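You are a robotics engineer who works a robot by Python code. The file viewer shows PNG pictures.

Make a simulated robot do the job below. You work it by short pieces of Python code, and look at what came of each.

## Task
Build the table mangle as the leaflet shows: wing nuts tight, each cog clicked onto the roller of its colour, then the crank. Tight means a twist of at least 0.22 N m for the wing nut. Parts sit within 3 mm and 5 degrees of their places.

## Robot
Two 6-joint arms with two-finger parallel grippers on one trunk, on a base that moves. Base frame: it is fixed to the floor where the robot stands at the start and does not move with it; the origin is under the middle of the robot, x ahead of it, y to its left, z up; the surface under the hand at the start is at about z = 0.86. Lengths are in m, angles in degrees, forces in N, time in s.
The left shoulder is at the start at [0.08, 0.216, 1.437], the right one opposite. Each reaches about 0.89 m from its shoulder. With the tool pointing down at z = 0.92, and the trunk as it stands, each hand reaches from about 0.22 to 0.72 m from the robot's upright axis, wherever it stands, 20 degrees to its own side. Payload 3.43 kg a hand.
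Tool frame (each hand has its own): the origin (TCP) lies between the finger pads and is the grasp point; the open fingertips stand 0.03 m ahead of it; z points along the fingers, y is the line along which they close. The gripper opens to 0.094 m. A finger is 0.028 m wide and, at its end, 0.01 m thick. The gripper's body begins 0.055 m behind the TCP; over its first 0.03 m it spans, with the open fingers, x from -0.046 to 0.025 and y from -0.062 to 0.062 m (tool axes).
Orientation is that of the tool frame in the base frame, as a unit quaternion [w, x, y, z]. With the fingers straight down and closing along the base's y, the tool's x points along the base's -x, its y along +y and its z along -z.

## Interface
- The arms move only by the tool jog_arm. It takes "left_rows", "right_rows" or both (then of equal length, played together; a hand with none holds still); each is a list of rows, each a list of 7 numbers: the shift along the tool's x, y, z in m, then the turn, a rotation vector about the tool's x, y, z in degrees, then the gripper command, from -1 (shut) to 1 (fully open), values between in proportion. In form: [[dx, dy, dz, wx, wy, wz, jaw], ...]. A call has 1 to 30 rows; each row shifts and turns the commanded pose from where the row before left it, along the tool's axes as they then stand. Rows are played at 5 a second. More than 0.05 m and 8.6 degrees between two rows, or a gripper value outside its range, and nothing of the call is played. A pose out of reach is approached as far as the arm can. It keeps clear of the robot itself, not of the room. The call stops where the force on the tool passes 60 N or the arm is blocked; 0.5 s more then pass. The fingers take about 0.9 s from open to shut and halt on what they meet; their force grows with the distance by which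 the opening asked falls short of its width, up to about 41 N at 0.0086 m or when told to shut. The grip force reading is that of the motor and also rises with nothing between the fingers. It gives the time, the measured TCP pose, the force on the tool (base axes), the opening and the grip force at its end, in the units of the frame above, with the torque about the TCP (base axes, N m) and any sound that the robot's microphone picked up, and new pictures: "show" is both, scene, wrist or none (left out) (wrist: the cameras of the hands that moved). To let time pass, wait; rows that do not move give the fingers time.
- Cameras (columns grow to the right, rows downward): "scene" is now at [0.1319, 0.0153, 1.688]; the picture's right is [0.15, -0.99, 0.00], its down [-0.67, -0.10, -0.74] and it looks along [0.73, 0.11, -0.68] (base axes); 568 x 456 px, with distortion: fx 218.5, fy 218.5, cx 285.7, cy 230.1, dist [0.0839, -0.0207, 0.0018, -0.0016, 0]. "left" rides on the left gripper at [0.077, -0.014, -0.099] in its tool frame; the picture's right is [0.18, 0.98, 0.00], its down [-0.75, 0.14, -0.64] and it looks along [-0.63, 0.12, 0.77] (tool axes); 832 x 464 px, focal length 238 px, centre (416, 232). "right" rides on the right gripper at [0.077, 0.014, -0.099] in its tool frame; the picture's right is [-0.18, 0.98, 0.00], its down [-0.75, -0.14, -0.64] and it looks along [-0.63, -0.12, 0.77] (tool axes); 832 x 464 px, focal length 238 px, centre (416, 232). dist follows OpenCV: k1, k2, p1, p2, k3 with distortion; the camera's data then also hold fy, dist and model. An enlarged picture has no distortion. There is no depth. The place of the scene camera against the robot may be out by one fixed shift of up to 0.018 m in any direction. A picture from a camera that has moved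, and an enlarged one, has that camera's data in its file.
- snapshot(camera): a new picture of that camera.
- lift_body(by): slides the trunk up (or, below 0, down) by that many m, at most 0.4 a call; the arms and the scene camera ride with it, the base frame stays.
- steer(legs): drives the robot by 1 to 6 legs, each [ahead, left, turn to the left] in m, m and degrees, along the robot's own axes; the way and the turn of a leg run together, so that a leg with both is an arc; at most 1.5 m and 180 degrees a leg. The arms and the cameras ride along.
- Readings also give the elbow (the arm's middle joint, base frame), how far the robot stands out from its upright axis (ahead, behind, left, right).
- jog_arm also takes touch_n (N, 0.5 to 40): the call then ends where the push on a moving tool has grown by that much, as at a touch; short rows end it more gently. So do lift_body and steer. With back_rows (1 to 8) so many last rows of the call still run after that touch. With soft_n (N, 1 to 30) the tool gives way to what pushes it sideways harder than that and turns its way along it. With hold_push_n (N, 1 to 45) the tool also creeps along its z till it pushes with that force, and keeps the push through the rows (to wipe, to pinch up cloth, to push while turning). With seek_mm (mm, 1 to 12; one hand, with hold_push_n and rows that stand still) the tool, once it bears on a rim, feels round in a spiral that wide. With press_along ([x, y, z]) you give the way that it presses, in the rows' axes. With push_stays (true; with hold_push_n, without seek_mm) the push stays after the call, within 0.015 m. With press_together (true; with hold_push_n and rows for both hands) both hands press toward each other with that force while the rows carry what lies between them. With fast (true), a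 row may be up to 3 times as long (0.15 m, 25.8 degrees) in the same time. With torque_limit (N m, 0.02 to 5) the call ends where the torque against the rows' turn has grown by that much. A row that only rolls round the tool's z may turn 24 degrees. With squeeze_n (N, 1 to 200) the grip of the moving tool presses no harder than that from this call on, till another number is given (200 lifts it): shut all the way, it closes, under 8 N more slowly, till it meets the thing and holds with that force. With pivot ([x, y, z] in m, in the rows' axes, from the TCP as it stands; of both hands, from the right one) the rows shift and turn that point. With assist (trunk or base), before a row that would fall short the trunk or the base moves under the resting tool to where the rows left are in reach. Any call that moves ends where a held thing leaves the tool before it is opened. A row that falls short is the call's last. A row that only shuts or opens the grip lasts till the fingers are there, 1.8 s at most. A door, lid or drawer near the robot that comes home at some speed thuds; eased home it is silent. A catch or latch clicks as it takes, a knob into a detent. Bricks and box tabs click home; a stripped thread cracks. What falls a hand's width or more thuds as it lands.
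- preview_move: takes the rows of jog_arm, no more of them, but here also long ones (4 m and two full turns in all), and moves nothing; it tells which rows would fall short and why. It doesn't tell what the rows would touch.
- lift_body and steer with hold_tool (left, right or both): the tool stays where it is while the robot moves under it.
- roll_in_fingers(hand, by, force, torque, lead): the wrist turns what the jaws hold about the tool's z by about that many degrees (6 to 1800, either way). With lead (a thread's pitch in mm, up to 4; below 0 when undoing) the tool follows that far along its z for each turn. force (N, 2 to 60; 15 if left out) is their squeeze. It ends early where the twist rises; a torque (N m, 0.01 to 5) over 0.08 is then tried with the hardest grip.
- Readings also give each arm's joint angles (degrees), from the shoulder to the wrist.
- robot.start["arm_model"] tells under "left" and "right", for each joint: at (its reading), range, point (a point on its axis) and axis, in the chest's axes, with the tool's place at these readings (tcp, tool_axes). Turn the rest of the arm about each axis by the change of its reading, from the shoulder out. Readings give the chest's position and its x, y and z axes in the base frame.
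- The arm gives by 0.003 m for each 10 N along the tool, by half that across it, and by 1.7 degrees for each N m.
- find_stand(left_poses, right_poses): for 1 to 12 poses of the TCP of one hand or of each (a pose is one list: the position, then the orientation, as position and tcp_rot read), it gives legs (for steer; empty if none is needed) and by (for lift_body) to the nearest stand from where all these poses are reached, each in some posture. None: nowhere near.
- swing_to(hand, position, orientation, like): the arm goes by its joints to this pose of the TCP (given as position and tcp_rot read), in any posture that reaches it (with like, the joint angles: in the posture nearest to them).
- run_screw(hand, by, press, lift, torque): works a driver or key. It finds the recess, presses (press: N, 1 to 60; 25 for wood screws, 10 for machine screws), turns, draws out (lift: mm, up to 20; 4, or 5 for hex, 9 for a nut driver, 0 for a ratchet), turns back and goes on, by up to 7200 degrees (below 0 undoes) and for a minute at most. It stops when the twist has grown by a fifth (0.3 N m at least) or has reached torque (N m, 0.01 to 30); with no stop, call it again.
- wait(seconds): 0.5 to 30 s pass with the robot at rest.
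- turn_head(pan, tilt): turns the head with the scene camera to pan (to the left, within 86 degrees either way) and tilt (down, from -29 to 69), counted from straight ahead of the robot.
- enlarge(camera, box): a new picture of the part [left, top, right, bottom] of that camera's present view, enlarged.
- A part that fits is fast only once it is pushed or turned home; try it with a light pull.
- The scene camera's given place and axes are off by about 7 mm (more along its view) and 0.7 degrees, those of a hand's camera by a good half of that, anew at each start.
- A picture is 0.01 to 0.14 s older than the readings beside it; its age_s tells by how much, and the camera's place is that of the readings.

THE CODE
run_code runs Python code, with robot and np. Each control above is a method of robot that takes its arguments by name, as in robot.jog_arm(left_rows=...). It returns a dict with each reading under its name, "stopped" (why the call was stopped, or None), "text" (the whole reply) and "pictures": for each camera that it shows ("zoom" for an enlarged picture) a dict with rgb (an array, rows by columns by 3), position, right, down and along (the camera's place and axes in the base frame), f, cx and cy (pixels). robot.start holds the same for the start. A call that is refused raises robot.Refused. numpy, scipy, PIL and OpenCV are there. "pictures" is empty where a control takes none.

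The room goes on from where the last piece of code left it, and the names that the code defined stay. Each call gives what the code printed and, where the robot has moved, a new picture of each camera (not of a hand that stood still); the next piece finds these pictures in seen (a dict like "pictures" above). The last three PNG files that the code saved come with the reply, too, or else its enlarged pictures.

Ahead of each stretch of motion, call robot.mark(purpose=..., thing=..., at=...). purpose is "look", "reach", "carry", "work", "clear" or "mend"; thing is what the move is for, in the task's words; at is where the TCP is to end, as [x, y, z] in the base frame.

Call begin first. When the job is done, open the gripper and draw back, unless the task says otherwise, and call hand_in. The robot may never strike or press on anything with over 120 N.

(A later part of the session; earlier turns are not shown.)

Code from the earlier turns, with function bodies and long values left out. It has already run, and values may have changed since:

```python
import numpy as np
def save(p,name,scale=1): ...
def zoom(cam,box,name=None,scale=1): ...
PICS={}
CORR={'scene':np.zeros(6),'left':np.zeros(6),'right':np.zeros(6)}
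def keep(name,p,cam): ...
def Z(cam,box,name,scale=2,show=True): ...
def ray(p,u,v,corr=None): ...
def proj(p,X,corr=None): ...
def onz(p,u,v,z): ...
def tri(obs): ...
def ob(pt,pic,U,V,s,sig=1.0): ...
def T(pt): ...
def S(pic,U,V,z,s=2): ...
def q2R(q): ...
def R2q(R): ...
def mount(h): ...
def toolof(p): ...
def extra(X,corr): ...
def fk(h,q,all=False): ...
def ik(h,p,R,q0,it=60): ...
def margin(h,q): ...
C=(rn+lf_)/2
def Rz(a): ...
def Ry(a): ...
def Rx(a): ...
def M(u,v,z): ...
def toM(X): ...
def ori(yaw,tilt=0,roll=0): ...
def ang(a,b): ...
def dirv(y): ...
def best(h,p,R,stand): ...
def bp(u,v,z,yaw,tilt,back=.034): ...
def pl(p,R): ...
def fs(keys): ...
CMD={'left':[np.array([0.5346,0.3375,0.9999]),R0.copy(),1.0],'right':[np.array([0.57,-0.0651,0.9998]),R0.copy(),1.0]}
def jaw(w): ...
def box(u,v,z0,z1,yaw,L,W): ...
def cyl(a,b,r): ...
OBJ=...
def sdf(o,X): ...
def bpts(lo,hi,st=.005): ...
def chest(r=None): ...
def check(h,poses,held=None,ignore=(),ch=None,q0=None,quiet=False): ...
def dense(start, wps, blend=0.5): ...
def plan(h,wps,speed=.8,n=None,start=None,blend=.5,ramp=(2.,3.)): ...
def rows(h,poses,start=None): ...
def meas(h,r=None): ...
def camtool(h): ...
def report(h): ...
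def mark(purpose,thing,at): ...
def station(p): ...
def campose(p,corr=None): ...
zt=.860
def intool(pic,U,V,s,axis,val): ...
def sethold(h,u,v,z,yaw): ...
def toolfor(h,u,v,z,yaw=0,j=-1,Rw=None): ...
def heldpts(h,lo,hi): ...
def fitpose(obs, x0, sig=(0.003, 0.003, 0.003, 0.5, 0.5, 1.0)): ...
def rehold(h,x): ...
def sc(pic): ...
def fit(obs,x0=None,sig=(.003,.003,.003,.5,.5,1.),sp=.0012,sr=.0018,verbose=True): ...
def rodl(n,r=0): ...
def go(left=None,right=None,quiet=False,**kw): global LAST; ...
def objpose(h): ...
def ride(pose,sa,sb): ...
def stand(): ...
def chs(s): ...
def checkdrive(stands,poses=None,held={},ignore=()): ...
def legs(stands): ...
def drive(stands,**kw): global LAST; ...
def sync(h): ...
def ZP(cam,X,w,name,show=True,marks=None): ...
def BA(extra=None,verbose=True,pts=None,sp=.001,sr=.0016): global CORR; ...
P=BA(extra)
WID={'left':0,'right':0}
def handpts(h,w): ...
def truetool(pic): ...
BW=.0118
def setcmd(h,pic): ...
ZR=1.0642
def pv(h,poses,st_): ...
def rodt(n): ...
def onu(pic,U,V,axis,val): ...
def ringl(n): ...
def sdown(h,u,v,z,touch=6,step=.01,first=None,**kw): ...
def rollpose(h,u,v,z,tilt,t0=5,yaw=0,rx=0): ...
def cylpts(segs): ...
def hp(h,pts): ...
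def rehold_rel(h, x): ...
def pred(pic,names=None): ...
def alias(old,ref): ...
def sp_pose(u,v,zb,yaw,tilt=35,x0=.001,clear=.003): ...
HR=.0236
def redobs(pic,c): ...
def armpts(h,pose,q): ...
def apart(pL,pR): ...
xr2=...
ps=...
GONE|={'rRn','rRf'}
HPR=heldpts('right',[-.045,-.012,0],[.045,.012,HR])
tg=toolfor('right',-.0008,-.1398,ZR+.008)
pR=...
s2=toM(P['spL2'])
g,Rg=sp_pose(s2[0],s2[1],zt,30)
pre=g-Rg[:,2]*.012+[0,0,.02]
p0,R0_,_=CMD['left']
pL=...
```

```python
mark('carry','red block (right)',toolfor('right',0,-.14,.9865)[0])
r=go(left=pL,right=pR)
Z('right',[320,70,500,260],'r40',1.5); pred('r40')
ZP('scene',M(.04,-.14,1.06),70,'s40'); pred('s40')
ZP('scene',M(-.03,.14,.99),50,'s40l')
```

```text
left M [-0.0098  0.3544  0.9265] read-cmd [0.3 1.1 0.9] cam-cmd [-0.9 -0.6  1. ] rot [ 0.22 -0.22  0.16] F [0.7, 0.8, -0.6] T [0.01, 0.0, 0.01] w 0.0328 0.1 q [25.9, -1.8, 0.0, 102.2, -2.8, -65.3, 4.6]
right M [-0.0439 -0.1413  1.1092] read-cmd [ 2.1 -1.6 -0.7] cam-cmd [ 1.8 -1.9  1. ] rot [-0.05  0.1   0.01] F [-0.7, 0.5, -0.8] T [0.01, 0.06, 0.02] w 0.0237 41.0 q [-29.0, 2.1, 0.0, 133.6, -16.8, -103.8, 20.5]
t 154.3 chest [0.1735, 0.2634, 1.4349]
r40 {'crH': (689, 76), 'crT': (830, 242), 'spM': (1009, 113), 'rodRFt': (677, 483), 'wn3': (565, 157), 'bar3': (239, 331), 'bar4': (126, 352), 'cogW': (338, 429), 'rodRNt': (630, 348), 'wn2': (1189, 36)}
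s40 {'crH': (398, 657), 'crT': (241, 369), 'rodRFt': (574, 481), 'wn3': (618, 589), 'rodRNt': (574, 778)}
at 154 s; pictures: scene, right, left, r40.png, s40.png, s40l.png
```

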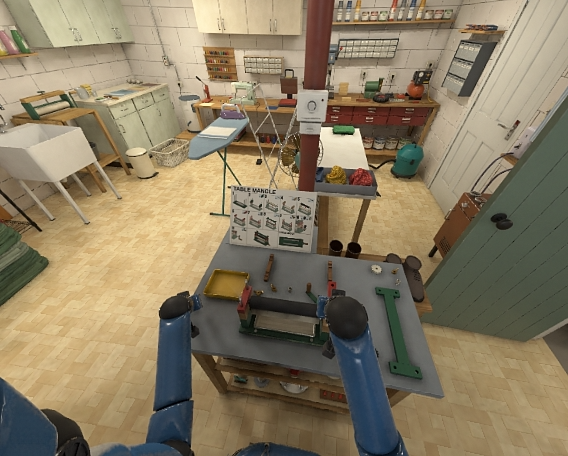

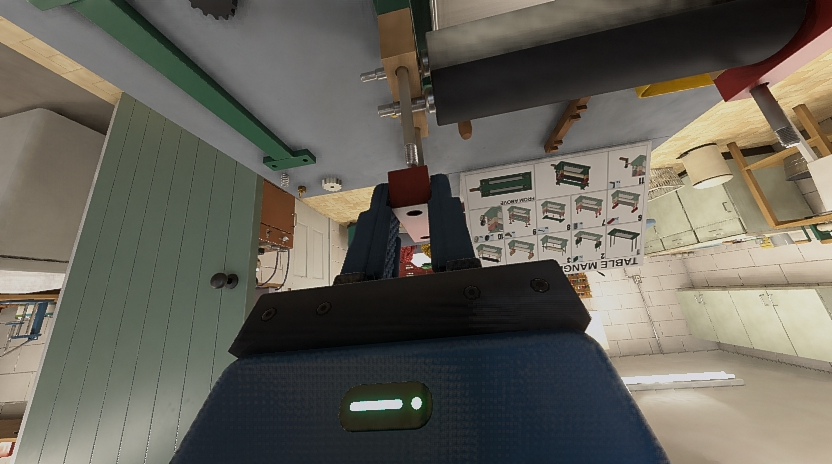

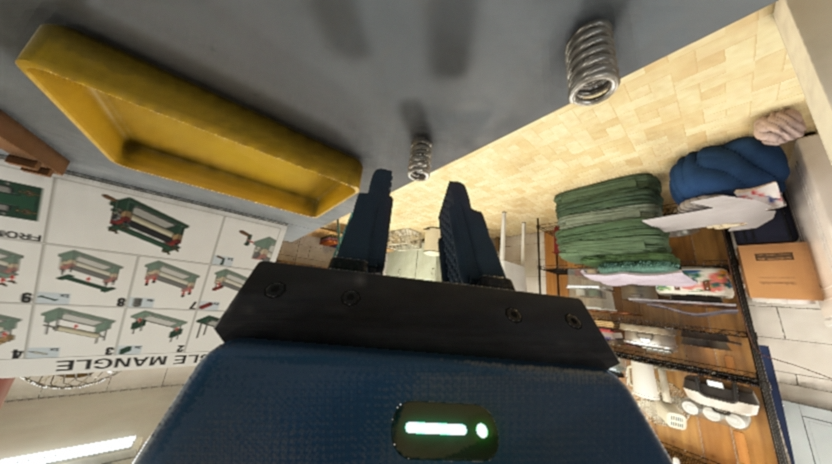

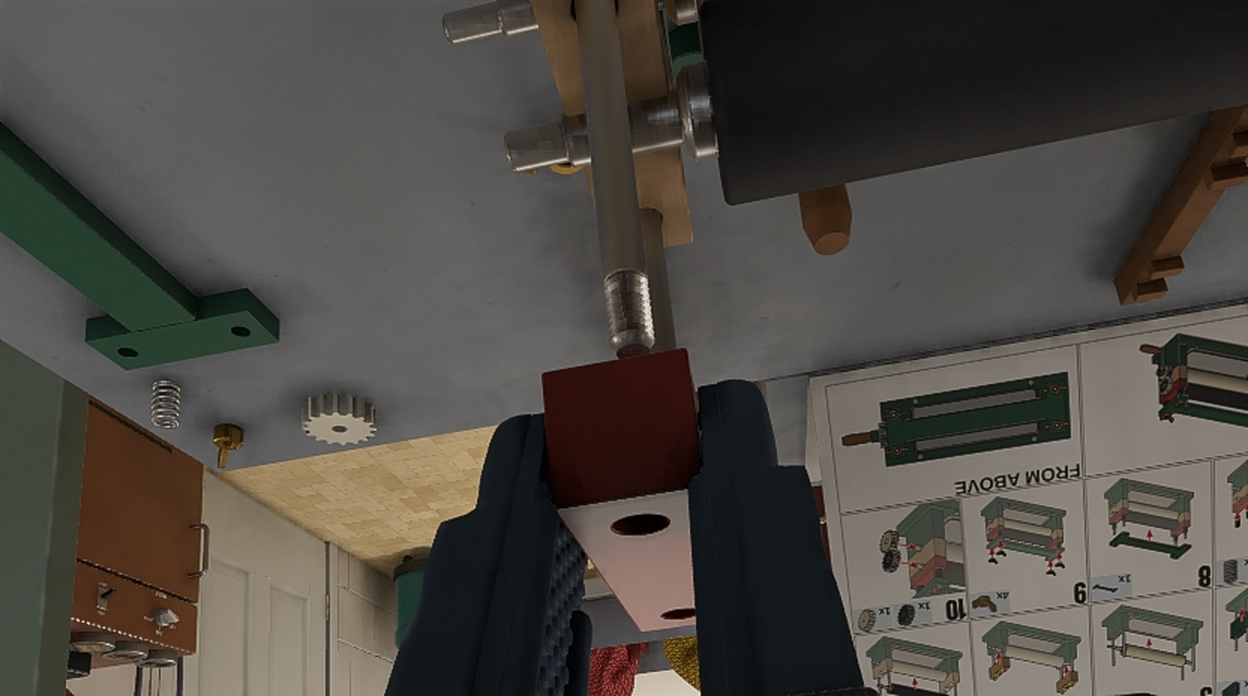

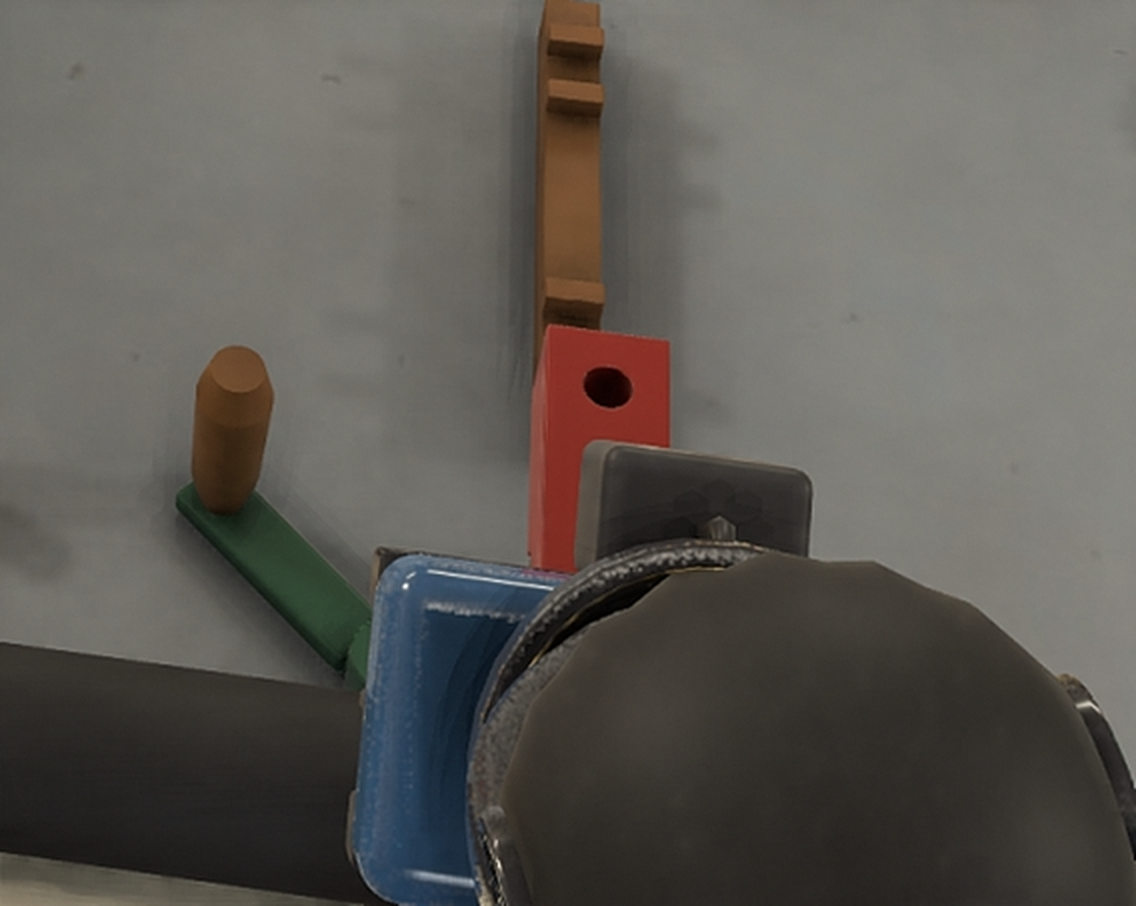

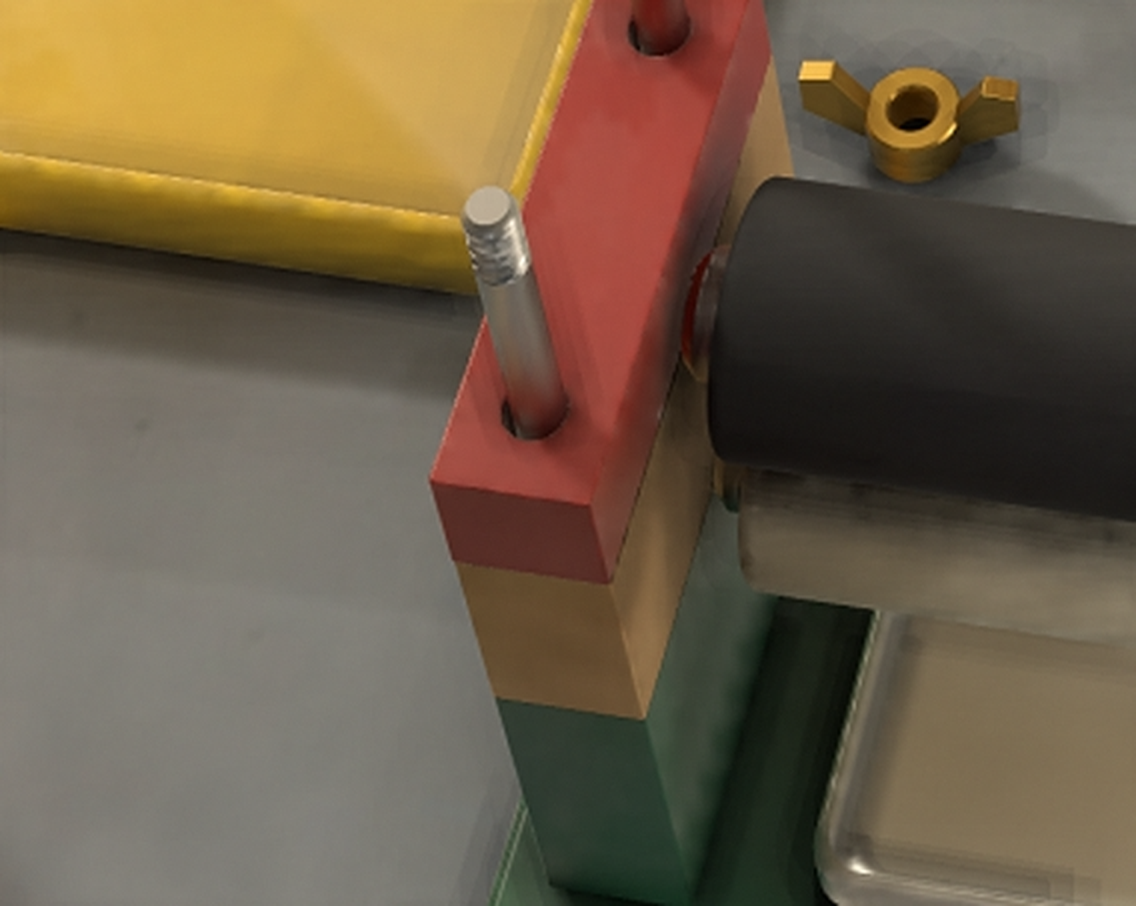

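```python
A=alias('r39','r40')
x=fit(redobs('r40',[(541,373),(687,348),None,None,(640,524),None,(640,631),None])+[('p',[-.032,0,HR],A,622,445),('p',[.045,-BW,HR],A,622,602),('p',[-.045,-BW,0],A,478,223),('p',[-.045,BW,0],A,688,186),
 ('p',[.032,0,HR],'s40',608,386),('p',[.045,BW,HR],'s40',549,324),('p',[.045,-BW,HR],'s40',669,341),('l',([0,BW,HR],[.045,BW,HR]),'s40',541,565),
 ('L',ringl('RN'),'r40',624,270),('L',rodl('RN'),'r40',625,280),('L',rodl('RN'),'r40',596,2),('L',rodl('RF',.004),'r40',675,345),('L',rodl('RF',.004),'r40',662,220),('P',rodt('RN'),'r40',633,351,.4),
 ('P','crT','r40',831,243,.4),('P','bar3','r40',240,331,.5),('P','bar4','r40',127,353,.5),('P','cogW','r40',340,429,.5),('P',[.0451,-.1285,.9865],'r40',693,241,.4),('P','crT','s40',237,369,.3)],objpose('right'),sig=(.003,.003,.003,.3,.4,.3))
Z('left',[360,100,500,220],'l40',1.5); pred('l40')
```

```text
pose [ 0.0009 -0.1424  1.0724 -0.0357 -0.0721 -0.5166] sd [0.53 0.15 0.39] [0.23 0.15 0.11]
 res [-0.9  0.5  0.6  0.4 -0.3 -0.4 -0.8 -0.4  0.5 -0.2  0.4  0.5  0.3  0.1  0.  -0.5  0.3  1.4 -0.9 -0.3 -0.  -0.8 -0.9  1.1  0.5 -1.3 -2.1  1.5 -0.2  0.  -0.6
 -1.  -0.1 -0.1 -0.5  0.6  0.9 -0.1  0.9 -1.2 -0.1 -0.2]
  right [-0.6 -0.2 -0.9] [-0.05 -0.07 -0.  ]
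  scene [-0.2 -0.5  0.1] [-0.04 -0.01  0.  ]
l40 {'spL2': (557, 430)}
at 154 s; pictures: l40.png
```

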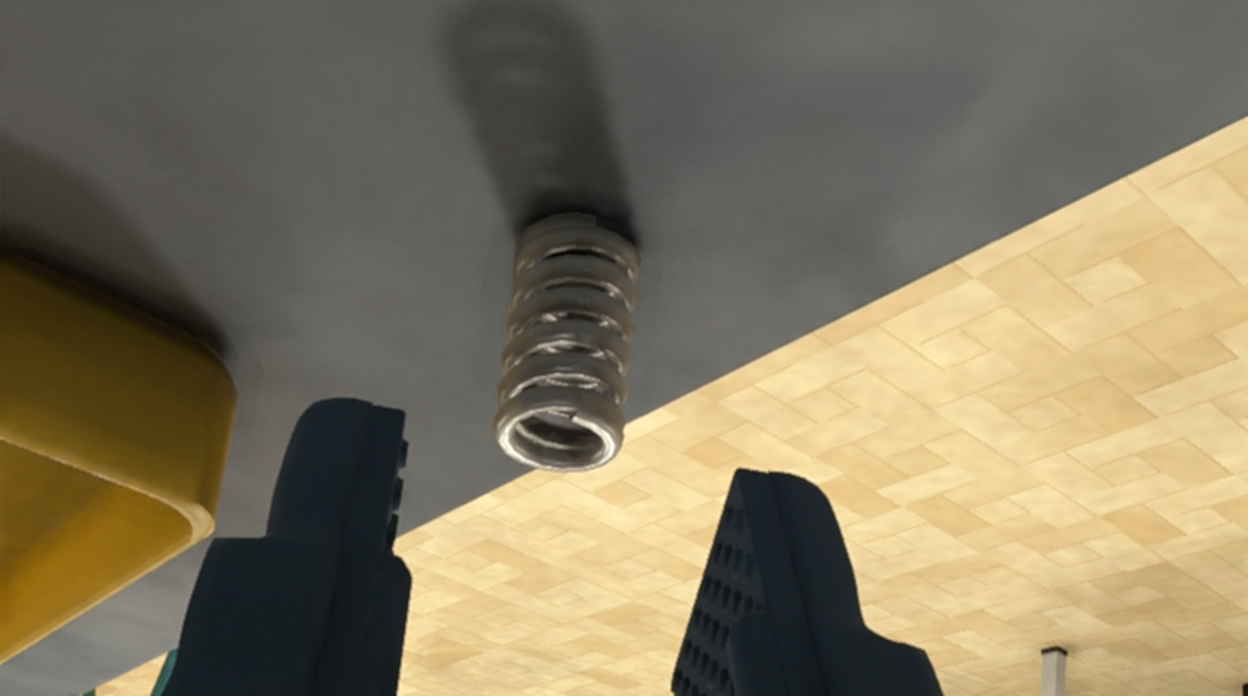

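```python
print(OBJ); print(WID); print(stand())
```

```text
{'table': ('box', array([0.115, 0.   , 0.831]), array([[1., 0., 0.],
       [0., 1., 0.],
       [0., 0., 1.]]), array([0.246, 0.5  , 0.029])), 'base': ('box', array([0.  , 0.  , 0.87]), array([[1., 0., 0.],
       [0., 1., 0.],
       [0., 0., 1.]]), array([0.057, 0.163, 0.01 ])), 'tray': ('box', array([0.   , 0.   , 0.876]), array([[1., 0., 0.],
       [0., 1., 0.],
       [0., 0., 1.]]), array([0.0425, 0.1175, 0.016 ])), 'gR': ('box', array([ 0.    , -0.14  ,  0.9123]), array([[1., 0., 0.],
       [0., 1., 0.],
       [0., 0., 1.]]), array([0.045 , 0.012 , 0.0323])), 'gL': ('box', array([0.    , 0.14  , 0.9123]), array([[1., 0., 0.],
       [0., 1., 0.],
       [0., 0., 1.]]), array([0.045 , 0.012 , 0.0323])), 'wR': ('box', array([ 0.    , -0.14  ,  0.9655]), array([[1., 0., 0.],
       [0., 1., 0.],
       [0., 0., 1.]]), array([0.045, 0.012, 0.021])), 'wL': ('box', array([0.    , 0.14  , 0.9655]), array([[1., 0., 0.],
       [0., 1., 0.],
       [0., 0., 1.]]), array([0.045, 0.012, 0.021])), 'rR': ('box', array([ 0.2601, -0.2657,  0.8718]), array([[ 0.9631,  0.2692,  0.    ],
       [-0.2692,  0.9631, -0.    ],
       [-0.    ,  0.    ,  1.    ]]), array([0.045 , 0.012 , 0.0118])), 'bar': ('box', array([ 0.057, -0.4  ,  0.867]), array([[1., 0., 0.],
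       [0., 1., 0.],
       [0., 0., 1.]]), array([0.16 , 0.045, 0.007])), 'cream': ('cyl', array([ 0.    , -0.121 ,  0.9445]), array([0.    , 0.122 , 0.9445]), 0.021), 'cradL': ('box', array([0.243 , 0.1155, 0.8745]), array([[1., 0., 0.],
       [0., 1., 0.],
       [0., 0., 1.]]), array([0.07  , 0.008 , 0.0145])), 'cradR': ('box', array([ 0.243 , -0.166 ,  0.8745]), array([[1., 0., 0.],
       [0., 1., 0.],
       [0., 0., 1.]]), array([0.07  , 0.008 , 0.0145])), 'ytray': ('box', array([0.14 , 0.275, 0.872]), array([[1., 0., 0.],
       [0., 1., 0.],
       [0., 0., 1.]]), array([0.0625, 0.085 , 0.012 ])), 'leaf': ('box', array([0.42 , 0.14 , 1.011]), array([[1., 0., 0.],
       [0., 1., 0.],
       [0., 0., 1.]]), array([0.045, 0.215, 0.151])), 'cogB': ('cyl', array([-0.052, -0.3  ,  0.86 ]), array([-0.052, -0.3  ,  0.874]), 0.023), 'cogW': ('cyl', array([ 0.31 , -0.373,  0.86 ]), array([ 0.31 , -0.373,  0.874]), 0.023), 'crank': ('cyl', array([ 0.1426, -0.0758,  0.86  ]), array([ 0.1426, -0.0758,  0.926 ]), 0.01), 'sp1': ('cyl', array([-0.085,  0.37 ,  0.86 ]), array([-0.085,  0.37 ,  0.886]), 0.008), 'sp2': ('cyl', array([0.011, 0.367, 0.86 ]), array([0.011, 0.367, 0.886]), 0.008), 'sp3': ('cyl', array([0.138, 0.001, 0.86 ]), array([0.138, 0.001, 0.886]), 0.008), 'sp4': ('cyl', array([ 0.25 , -0.451,  0.86 ]), array([ 0.25 , -0.451,  0.886]), 0.008), 'wn1': ('cyl', array([0.106, 0.131, 0.86 ]), array([0.106, 0.131, 0.884]), 0.02), 'wn2': ('cyl', array([0.134, 0.071, 0.86 ]), array([0.134, 0.071, 0.884]), 0.02), 'wn3': ('cyl', array([ 0.13 , -0.178,  0.86 ]), array([ 0.13 , -0.178,  0.884]), 0.02), 'wn4': ('cyl', array([ 0.31 , -0.452,  0.86 ]), array([ 0.31 , -0.452,  0.884]), 0.02), 'shoes': ('box', array([ 0.23 , -0.62 ,  0.817]), array([[1., 0., 0.],
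       [0., 1., 0.],
       [0., 0., 1.]]), array([0.18 , 0.11 , 0.115])), 'rodLN': ('cyl', array([-0.032,  0.14 ,  0.88 ]), array([-0.032 ,  0.14  ,  1.0645]), 0.004), 'rodLF': ('cyl', array([0.032, 0.14 , 0.88 ]), array([0.032 , 0.14  , 1.0645]), 0.004), 'rodRN': ('cyl', array([-0.032, -0.14 ,  0.88 ]), array([-0.032 , -0.14  ,  1.0645]), 0.004), 'rodRF': ('cyl', array([ 0.032, -0.14 ,  0.88 ]), array([ 0.032 , -0.14  ,  1.0645]), 0.004), 'creamS': ('cyl', array([ 0.    , -0.183 ,  0.9445]), array([0.    , 0.157 , 0.9445]), 0.006), 'black': ('cyl', array([ 0.    , -0.121 ,  0.9865]), array([0.    , 0.122 , 0.9865]), 0.021), 'blackS': ('cyl', array([ 0.    , -0.168 ,  0.9865]), array([0.    , 0.157 , 0.9865]), 0.006), 'rL': ('box', array([0.    , 0.14  , 0.9992]), array([[1., 0., 0.],
       [0., 1., 0.],
       [0., 0., 1.]]), array([0.045 , 0.012 , 0.0127]))}
{'left': 0, 'right': 0.024}
(np.float64(-0.5004503229324431), np.float64(-0.070801512054607), np.float64(-0.029878944867525625), np.float64(-0.0018000000000000238))
at 154 s; pictures: none, as the robot has not moved
```

```python
print(sorted(PICS)[-30:])
print({k:np.round(toM(v),4).tolist() for k,v in P.items() if k not in GONE})
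```

```text
['s12', 's13', 's15a', 's15b', 's16a', 's16b', 's19', 's1r', 's1rn', 's2', 's20', 's21', 's25', 's26', 's3', 's30', 's31a', 's31b', 's32b', 's33', 's34', 's36', 's37', 's4', 's40', 's40l', 's5', 's7a', 's7b', 'scene0']
{'cogB': [-0.0518, -0.3005, 0.8737], 'bar1': [-0.0827, -0.3666, 0.8737], 'boltNR': [-0.0505, -0.1001, 0.8831], 'crH': [0.1, -0.1216, 0.8735], 'crT': [0.1431, -0.0749, 0.9255], 'wn1': [0.1066, 0.1318, 0.8707], 'spM': [0.1389, 0.0021, 0.8848], 'barc': [-0.0676, -0.3541, 0.8735], 'spot': [-0.1073, -0.1711, 0.8593], 'rodRFt': [0.0317, -0.1395, 1.0644], 'spL1': [-0.0853, 0.3688, 0.8836], 'boltNL': [-0.0507, 0.0998, 0.8835], 'boltFL': [0.0502, 0.0999, 0.8837], 'wn3': [0.1299, -0.1768, 0.8706], 'bar2': [-0.0829, -0.4303, 0.874], 'barc2': [-0.068, -0.4431, 0.8738], 'bar3': [0.1965, -0.3674, 0.8742], 'bar4': [0.196, -0.4308, 0.8746], 'cogW': [0.3111, -0.3726, 0.8745], 'rodRNt': [-0.0326, -0.1399, 1.0647], 'rodLFt': [0.0314, 0.1407, 1.063], 'rodLNt': [-0.0326, 0.1399, 1.0632], 'wn2': [0.1346, 0.0717, 0.8699], 'spL2': [0.0112, 0.3667, 0.8842]}
at 154 s; pictures: none, as the robot has not moved
```

```python
p=keep('sfull',robot.snapshot(camera='scene')['pictures']['scene'],'scene'); save(p,'sfull.png',2)
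ZP('right',M(0,-.14,1.07),300,'r41'); ZP('left',M(.0112,.3667,.875),300,'l41')
pred('r41'); pred('l41')
print(objpose('right'), toM(CMD['left'][0]), toM(g), pre)
```

```text
r41 {'crT': (818, 107), 'rodRFt': (645, 382), 'wn3': (517, 10), 'bar3': (146, 206), 'bar4': (19, 230), 'cogW': (259, 317), 'rodRNt': (593, 231)}
l41 {'spL2': (618, 399)}
[-0.0008 -0.1398  1.0722 -0.      0.      0.    ] [-0.009   0.3551  0.9254] [-0.003   0.3586  0.8956] [0.7068 0.6356 0.9254]
at 154 s; pictures: sfull.png, r41.png, l41.png
```

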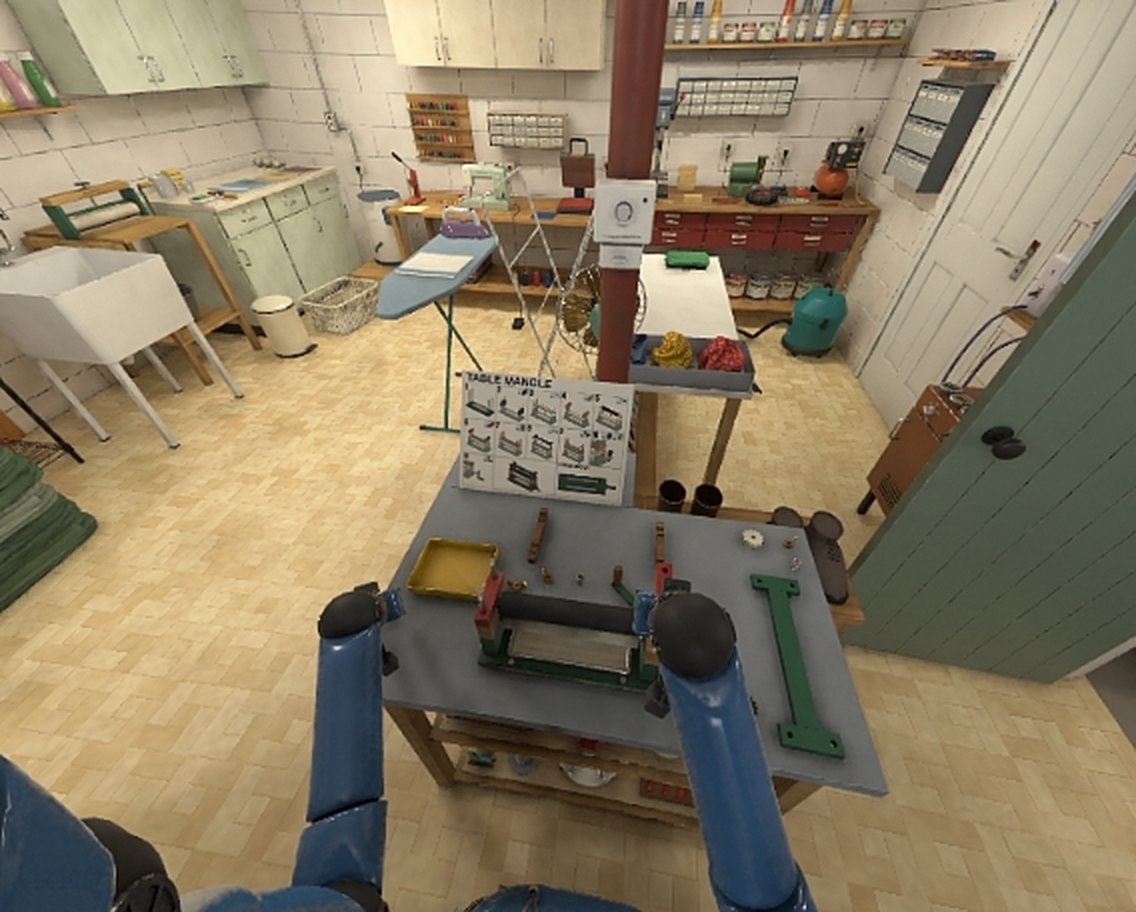

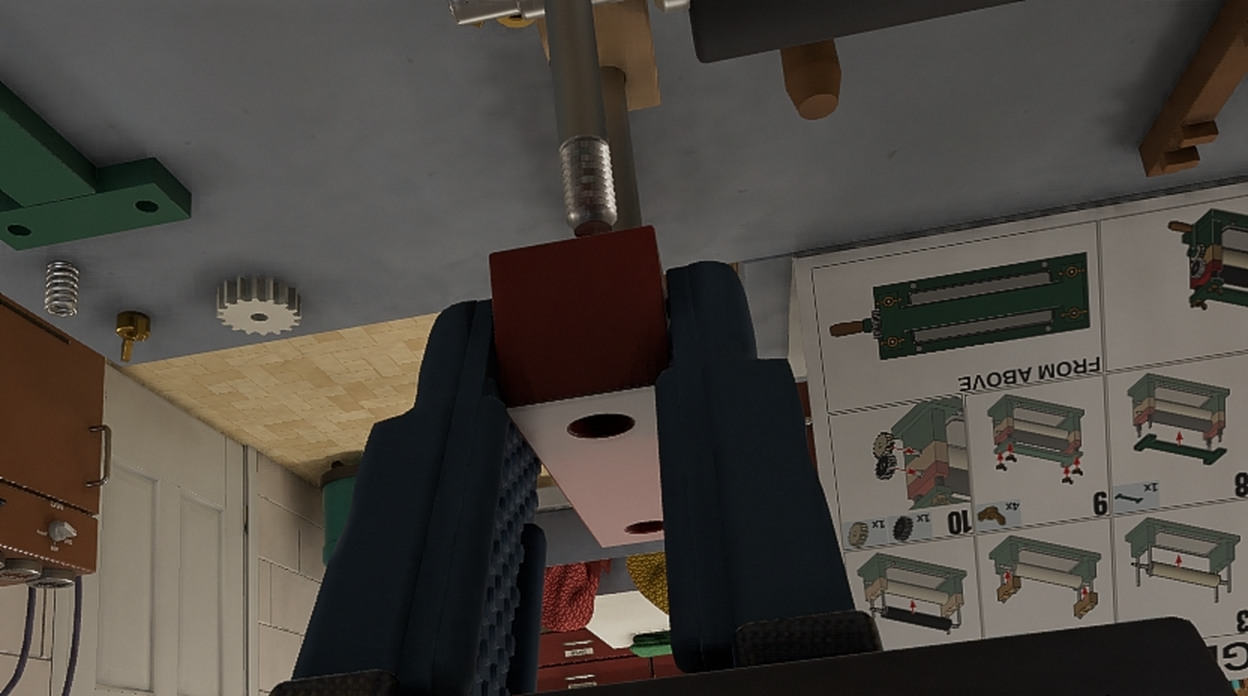

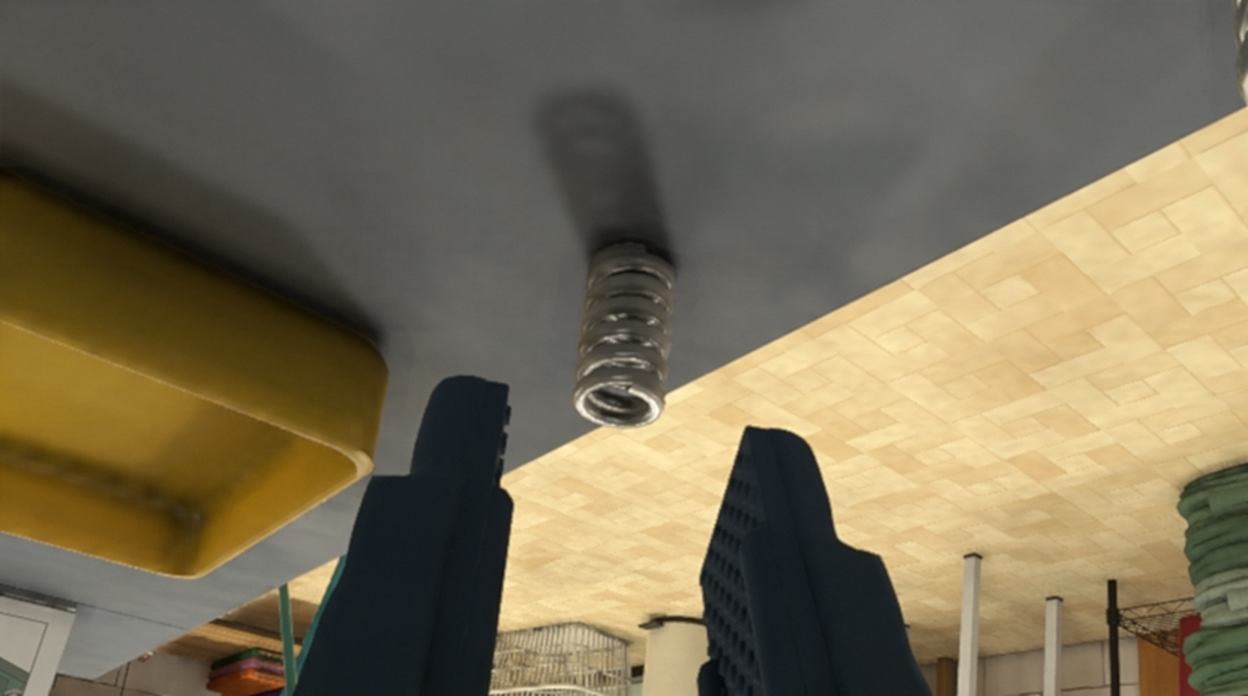

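```python
xr=x.copy()
print(onu('l41',618,404,2,.8845), onu('l41',630,268,2,.860))
print(CORR.get(station(PICS['l41'])))
print(toM(g),s2)
# look at how the leaflet shows springs and wing nuts
Z('scene',[228,184,320,256],'leaf1',2)
```

```text
[0.0121 0.3676 0.8845] [0.0115 0.3665 0.86  ]
None
[-0.003   0.3586  0.8956] [0.0112 0.3667 0.8842]
at 154 s; pictures: leaf1.png
```

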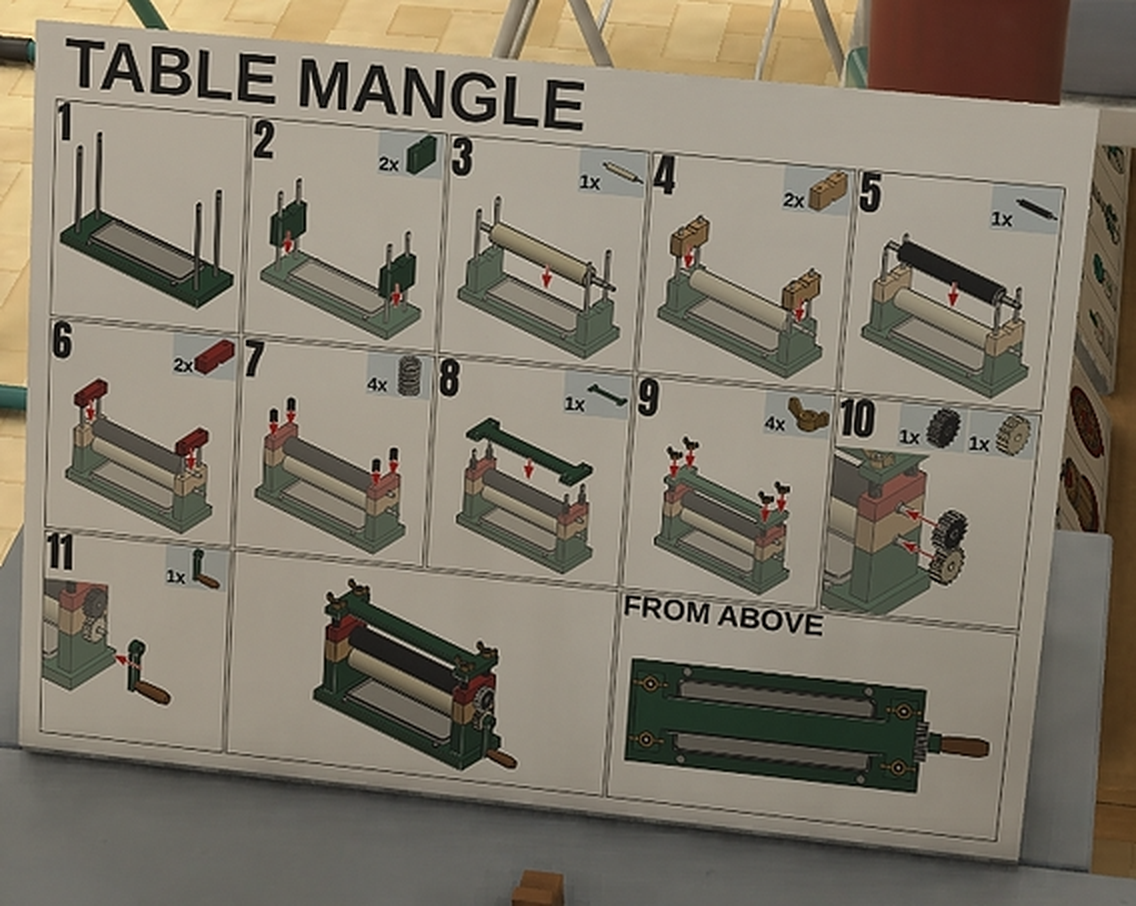

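```python
rehold('right',xr)
g,Rg=sp_pose(.0117,.3670,zt,30)
pr=[toolfor('right',-.0009,-.1398,z) for z in (ZR+.005,ZR+.003,ZR,ZR-.003,ZR-.006,1.0545)]
pl=plan('left',[(g,Rg,jaw(.032))],n=6)
check('left',pl,ignore=('sp2',))
mark('carry','red block',pr[-1][0])
r=go(left=pl,right=pr,touch_n=8); print(objpose('right'))
ZP('right',M(0,-.14,1.06),300,'r42'); ZP('left',M(.0112,.3667,.875),300,'l42'); ZP('scene',M(0,-.14,1.05),70,'s42')
pred('r42'); pred('l42')
```

```text
left rows 6 min margin (45, 0, [26.0, -2.0, 0.0, 102.0, -2.0, -65.0, 4.0]) end q [26.0, -1.0, 0.0, 96.0, -3.0, -60.0, 4.0] | near: {'fing-table': (3, 5)}
left M [-0.0025  0.3594  0.8961] read-cmd [ 0.3  1.  -0.4] cam-cmd [0.1 0.6 0.5] rot [ 0.12 -0.17  0.24] F [-0.2, -0.9, -0.1] T [-0.02, -0.01, -0.01] w 0.0328 0.0 q [26.1, -0.7, 0.0, 95.7, -2.8, -59.9, 4.7]
right M [-0.0445 -0.138   1.0907] read-cmd [ 3.1 -2.2 -0.3] cam-cmd [ 3.1 -0.9  0.3] rot [-0.05  0.21 -0.03] F [-0.3, -1.1, -0.8] T [0.02, 0.03, 0.04] w 0.0237 41.4 q [-29.4, 0.1, 0.0, 131.9, -16.5, -100.3, 21.6]
t 156.2 chest [0.1734, 0.2635, 1.4349]
[-0.0009 -0.1398  1.0545  0.      0.     -0.    ]
r42 {'crT': (827, 115), 'rodRFt': (651, 421), 'wn3': (524, 14), 'bar3': (151, 202), 'bar4': (21, 225), 'cogW': (265, 307), 'rodRNt': (597, 297)}
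l42 {'spL2': (618, 408)}
at 156 s; pictures: scene, right, left, r42.png, l42.png, s42.png
```

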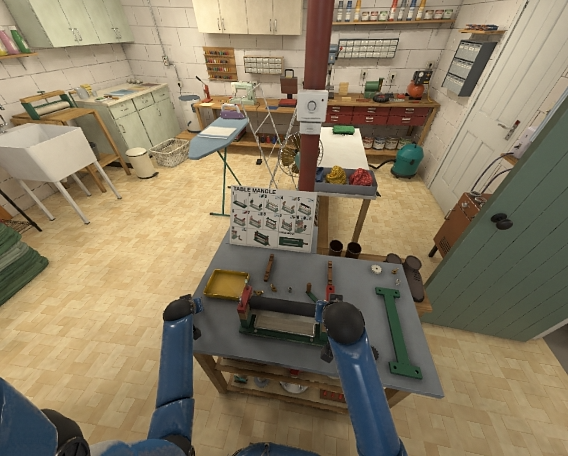

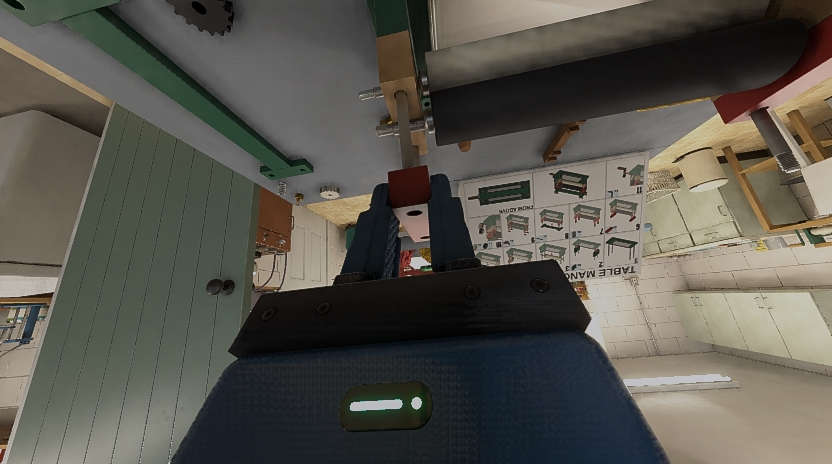

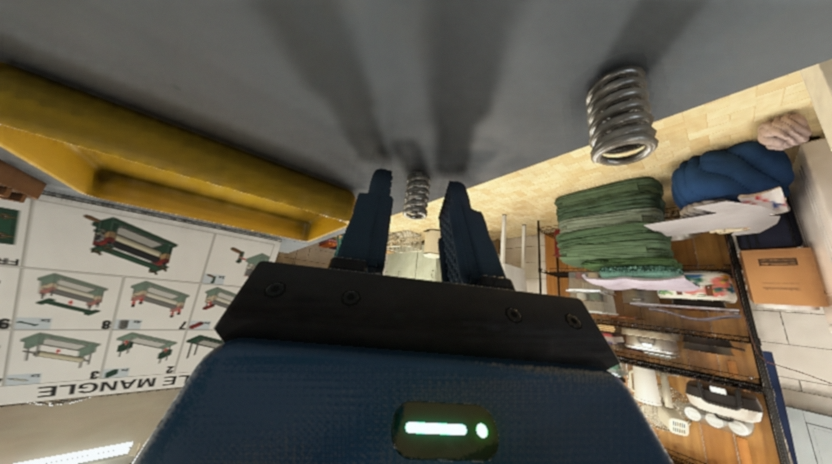

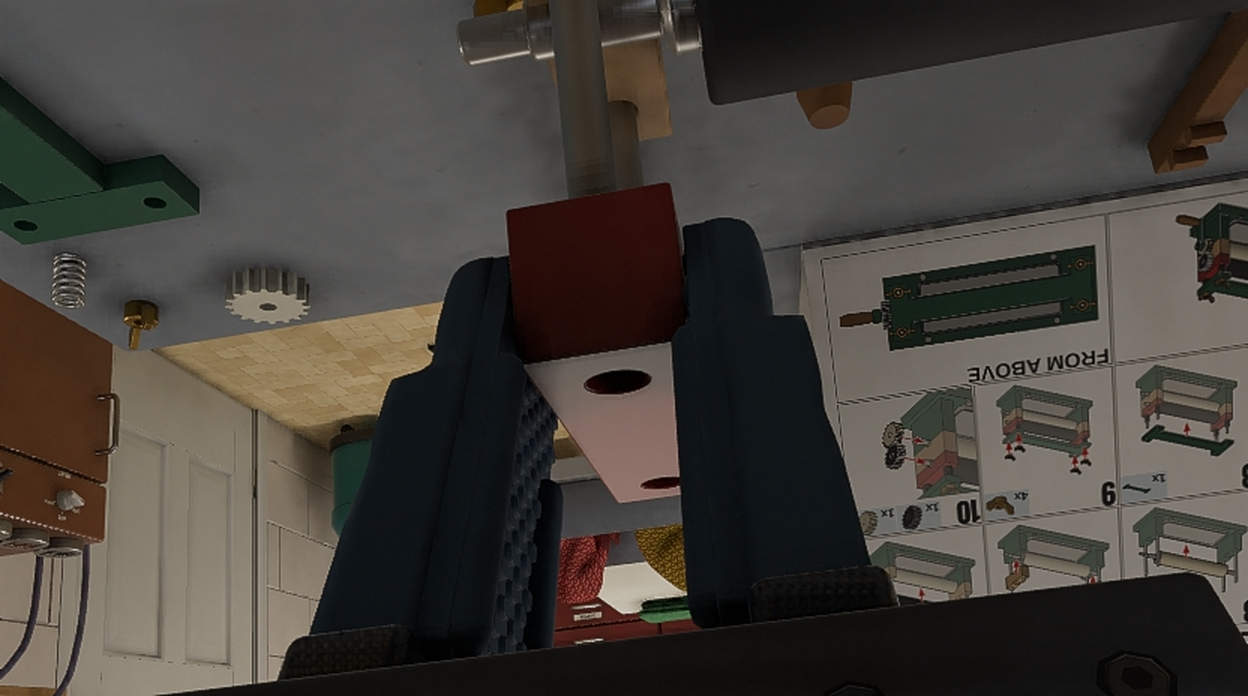

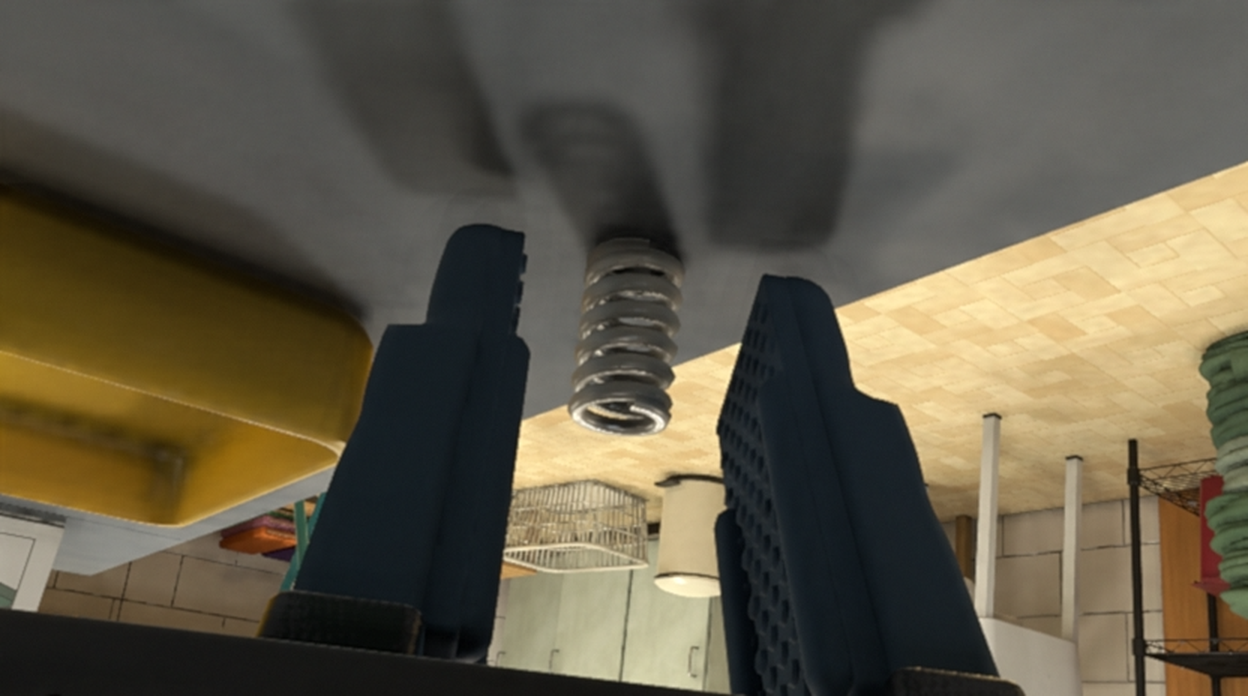

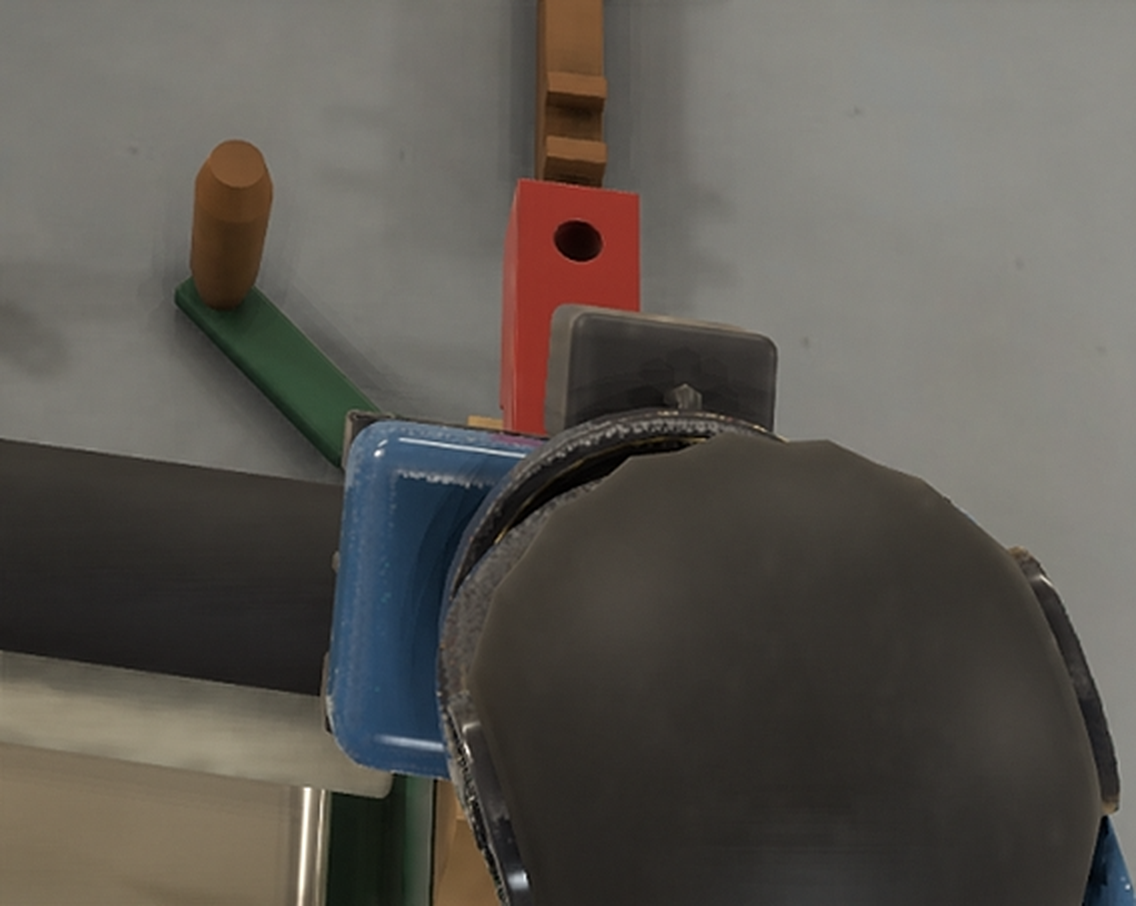

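```python
obs=redobs('r42',[(507,210),(670,182),(524,363,.4),None,(617,381),(661,483,.3),(617,502),None])
obs+=[('p',[.032,0,HR],'s42',578,241),('p',[.045,BW,HR],'s42',519,179),('p',[.045,-BW,HR],'s42',639,193)]
obs+=[('P','crT','s42',237,164,.4),('P','crT','r42',827,114,.5),('P','cogW','r42',268,307,.8),('P','bar3','r42',154,203,.8),('P','bar4','r42',25,226,.8)]
obs+=[('L',rodl('RN',.004),'r42',551,20),('L',rodl('RN',.004),'r42',597,20),('L',rodl('RN',.004),'r42',567,180),('L',rodl('RN',.004),'r42',613,180),('L',rodl('RF',.004),'r42',640,160),('L',rodl('RF',.004),'r42',637,115)]
x=fit(obs,objpose('right'))
print(onu('l42',620,413,2,.8845), onu('l42',633,265,2,.860), toM(CMD['left'][0]+CMD['left'][1]@[.001,0,.03]))
```

```text
pose [-0.001  -0.1391  1.0547 -0.1371  0.2398 -0.2718] sd [0.62 0.18 0.61] [0.34 0.2  0.16]
 res [ 0.2  0.3  0.1  0.3  1.6  0.1 -0.8 -0.5 -1.4  0.8  0.2 -0.3  0.4  0.3 -0.2 -1.5  0.2  0.7 -0.6  0.6 -0.7 -1.4  0.2  0.1 -0.2  0.5 -0.2  0.3 -1.2 -0.7 -1.4
 -2.4 -0.7  2.2]
  right [-1.7 -0.4  0.3] [-0.01 -0.03 -0.01]
  scene [ 0.1 -0.7  0.4] [-0.02 -0.01 -0.01]
[0.0119 0.3678 0.8845] [0.0137 0.3684 0.86  ] [0.0117 0.367  0.8705]
at 156 s; pictures: none, as the robot has not moved
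```

```python
rehold('right',x)
zs=[1.054,1.052,1.050,1.048,1.044,1.039,1.034,1.029,1.024,1.019,1.014,1.009,1.004,.999,.995,.991,.988,.986,.984]
pr=[toolfor('right',-.0007,-.1396,z,yaw=-.1) for z in zs]
pl=[(g,Rg,jaw(w)) for w in (.026,.021,.017,.012,.004)]+[(g,Rg,-1.)]
mark('carry','red block',pr[-2][0])
r=go(left=pl,right=pr,touch_n=4); print(objpose('right'))
ZP('right',M(0,-.14,1.0),330,'r43'); ZP('left',M(.0112,.3667,.875),200,'l43'); ZP('scene',M(0,-.14,1.0),70,'s43')
pred('r43'); pred('l43')
```

```text
["stopped in row 4 (right hand): the force on the tool changed by as much as was asked; the commanded pose now lies on the row's line, as far along as the tool got"]
left M [-0.0011  0.3584  0.8976] read-cmd [1.2 1.4 0.5] cam-cmd [ 1.3 -0.6  2. ] rot [ 0.16 -0.14  0.21] F [0.6, -0.3, -0.6] T [-0.02, 0.0, 0.0] w 0.0149 12.7 q [26.0, -0.6, 0.0, 95.6, -2.9, -60.0, 4.8]
right M [-0.0451 -0.1406  1.0866] read-cmd [ 3.1 -2.6  0.4] cam-cmd [ 2.2 -2.7 -0.4] rot [-0.21 -0.   -0.27] F [1.9, -0.9, -1.2] T [0.01, -0.03, 0.0] w 0.0237 40.4 q [-29.4, -0.8, 0.0, 132.0, -16.5, -99.2, 21.8]
t 157.5 chest [0.174, 0.2637, 1.4349]
[-0.0007 -0.1396  1.0514 -0.      0.     -0.1   ]
r43 {'crH': (685, 208), 'crT': (833, 380), 'spM': (1020, 245), 'rodRFt': (677, 669), 'wn3': (555, 287), 'bar3': (211, 458), 'bar4': (93, 480), 'cogW': (315, 553), 'rodRNt': (633, 564), 'wn2': (1207, 168)}
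l43 {'spL2': (614, 436)}
at 158 s; pictures: scene, left, r43.png, l43.png, s43.png
```

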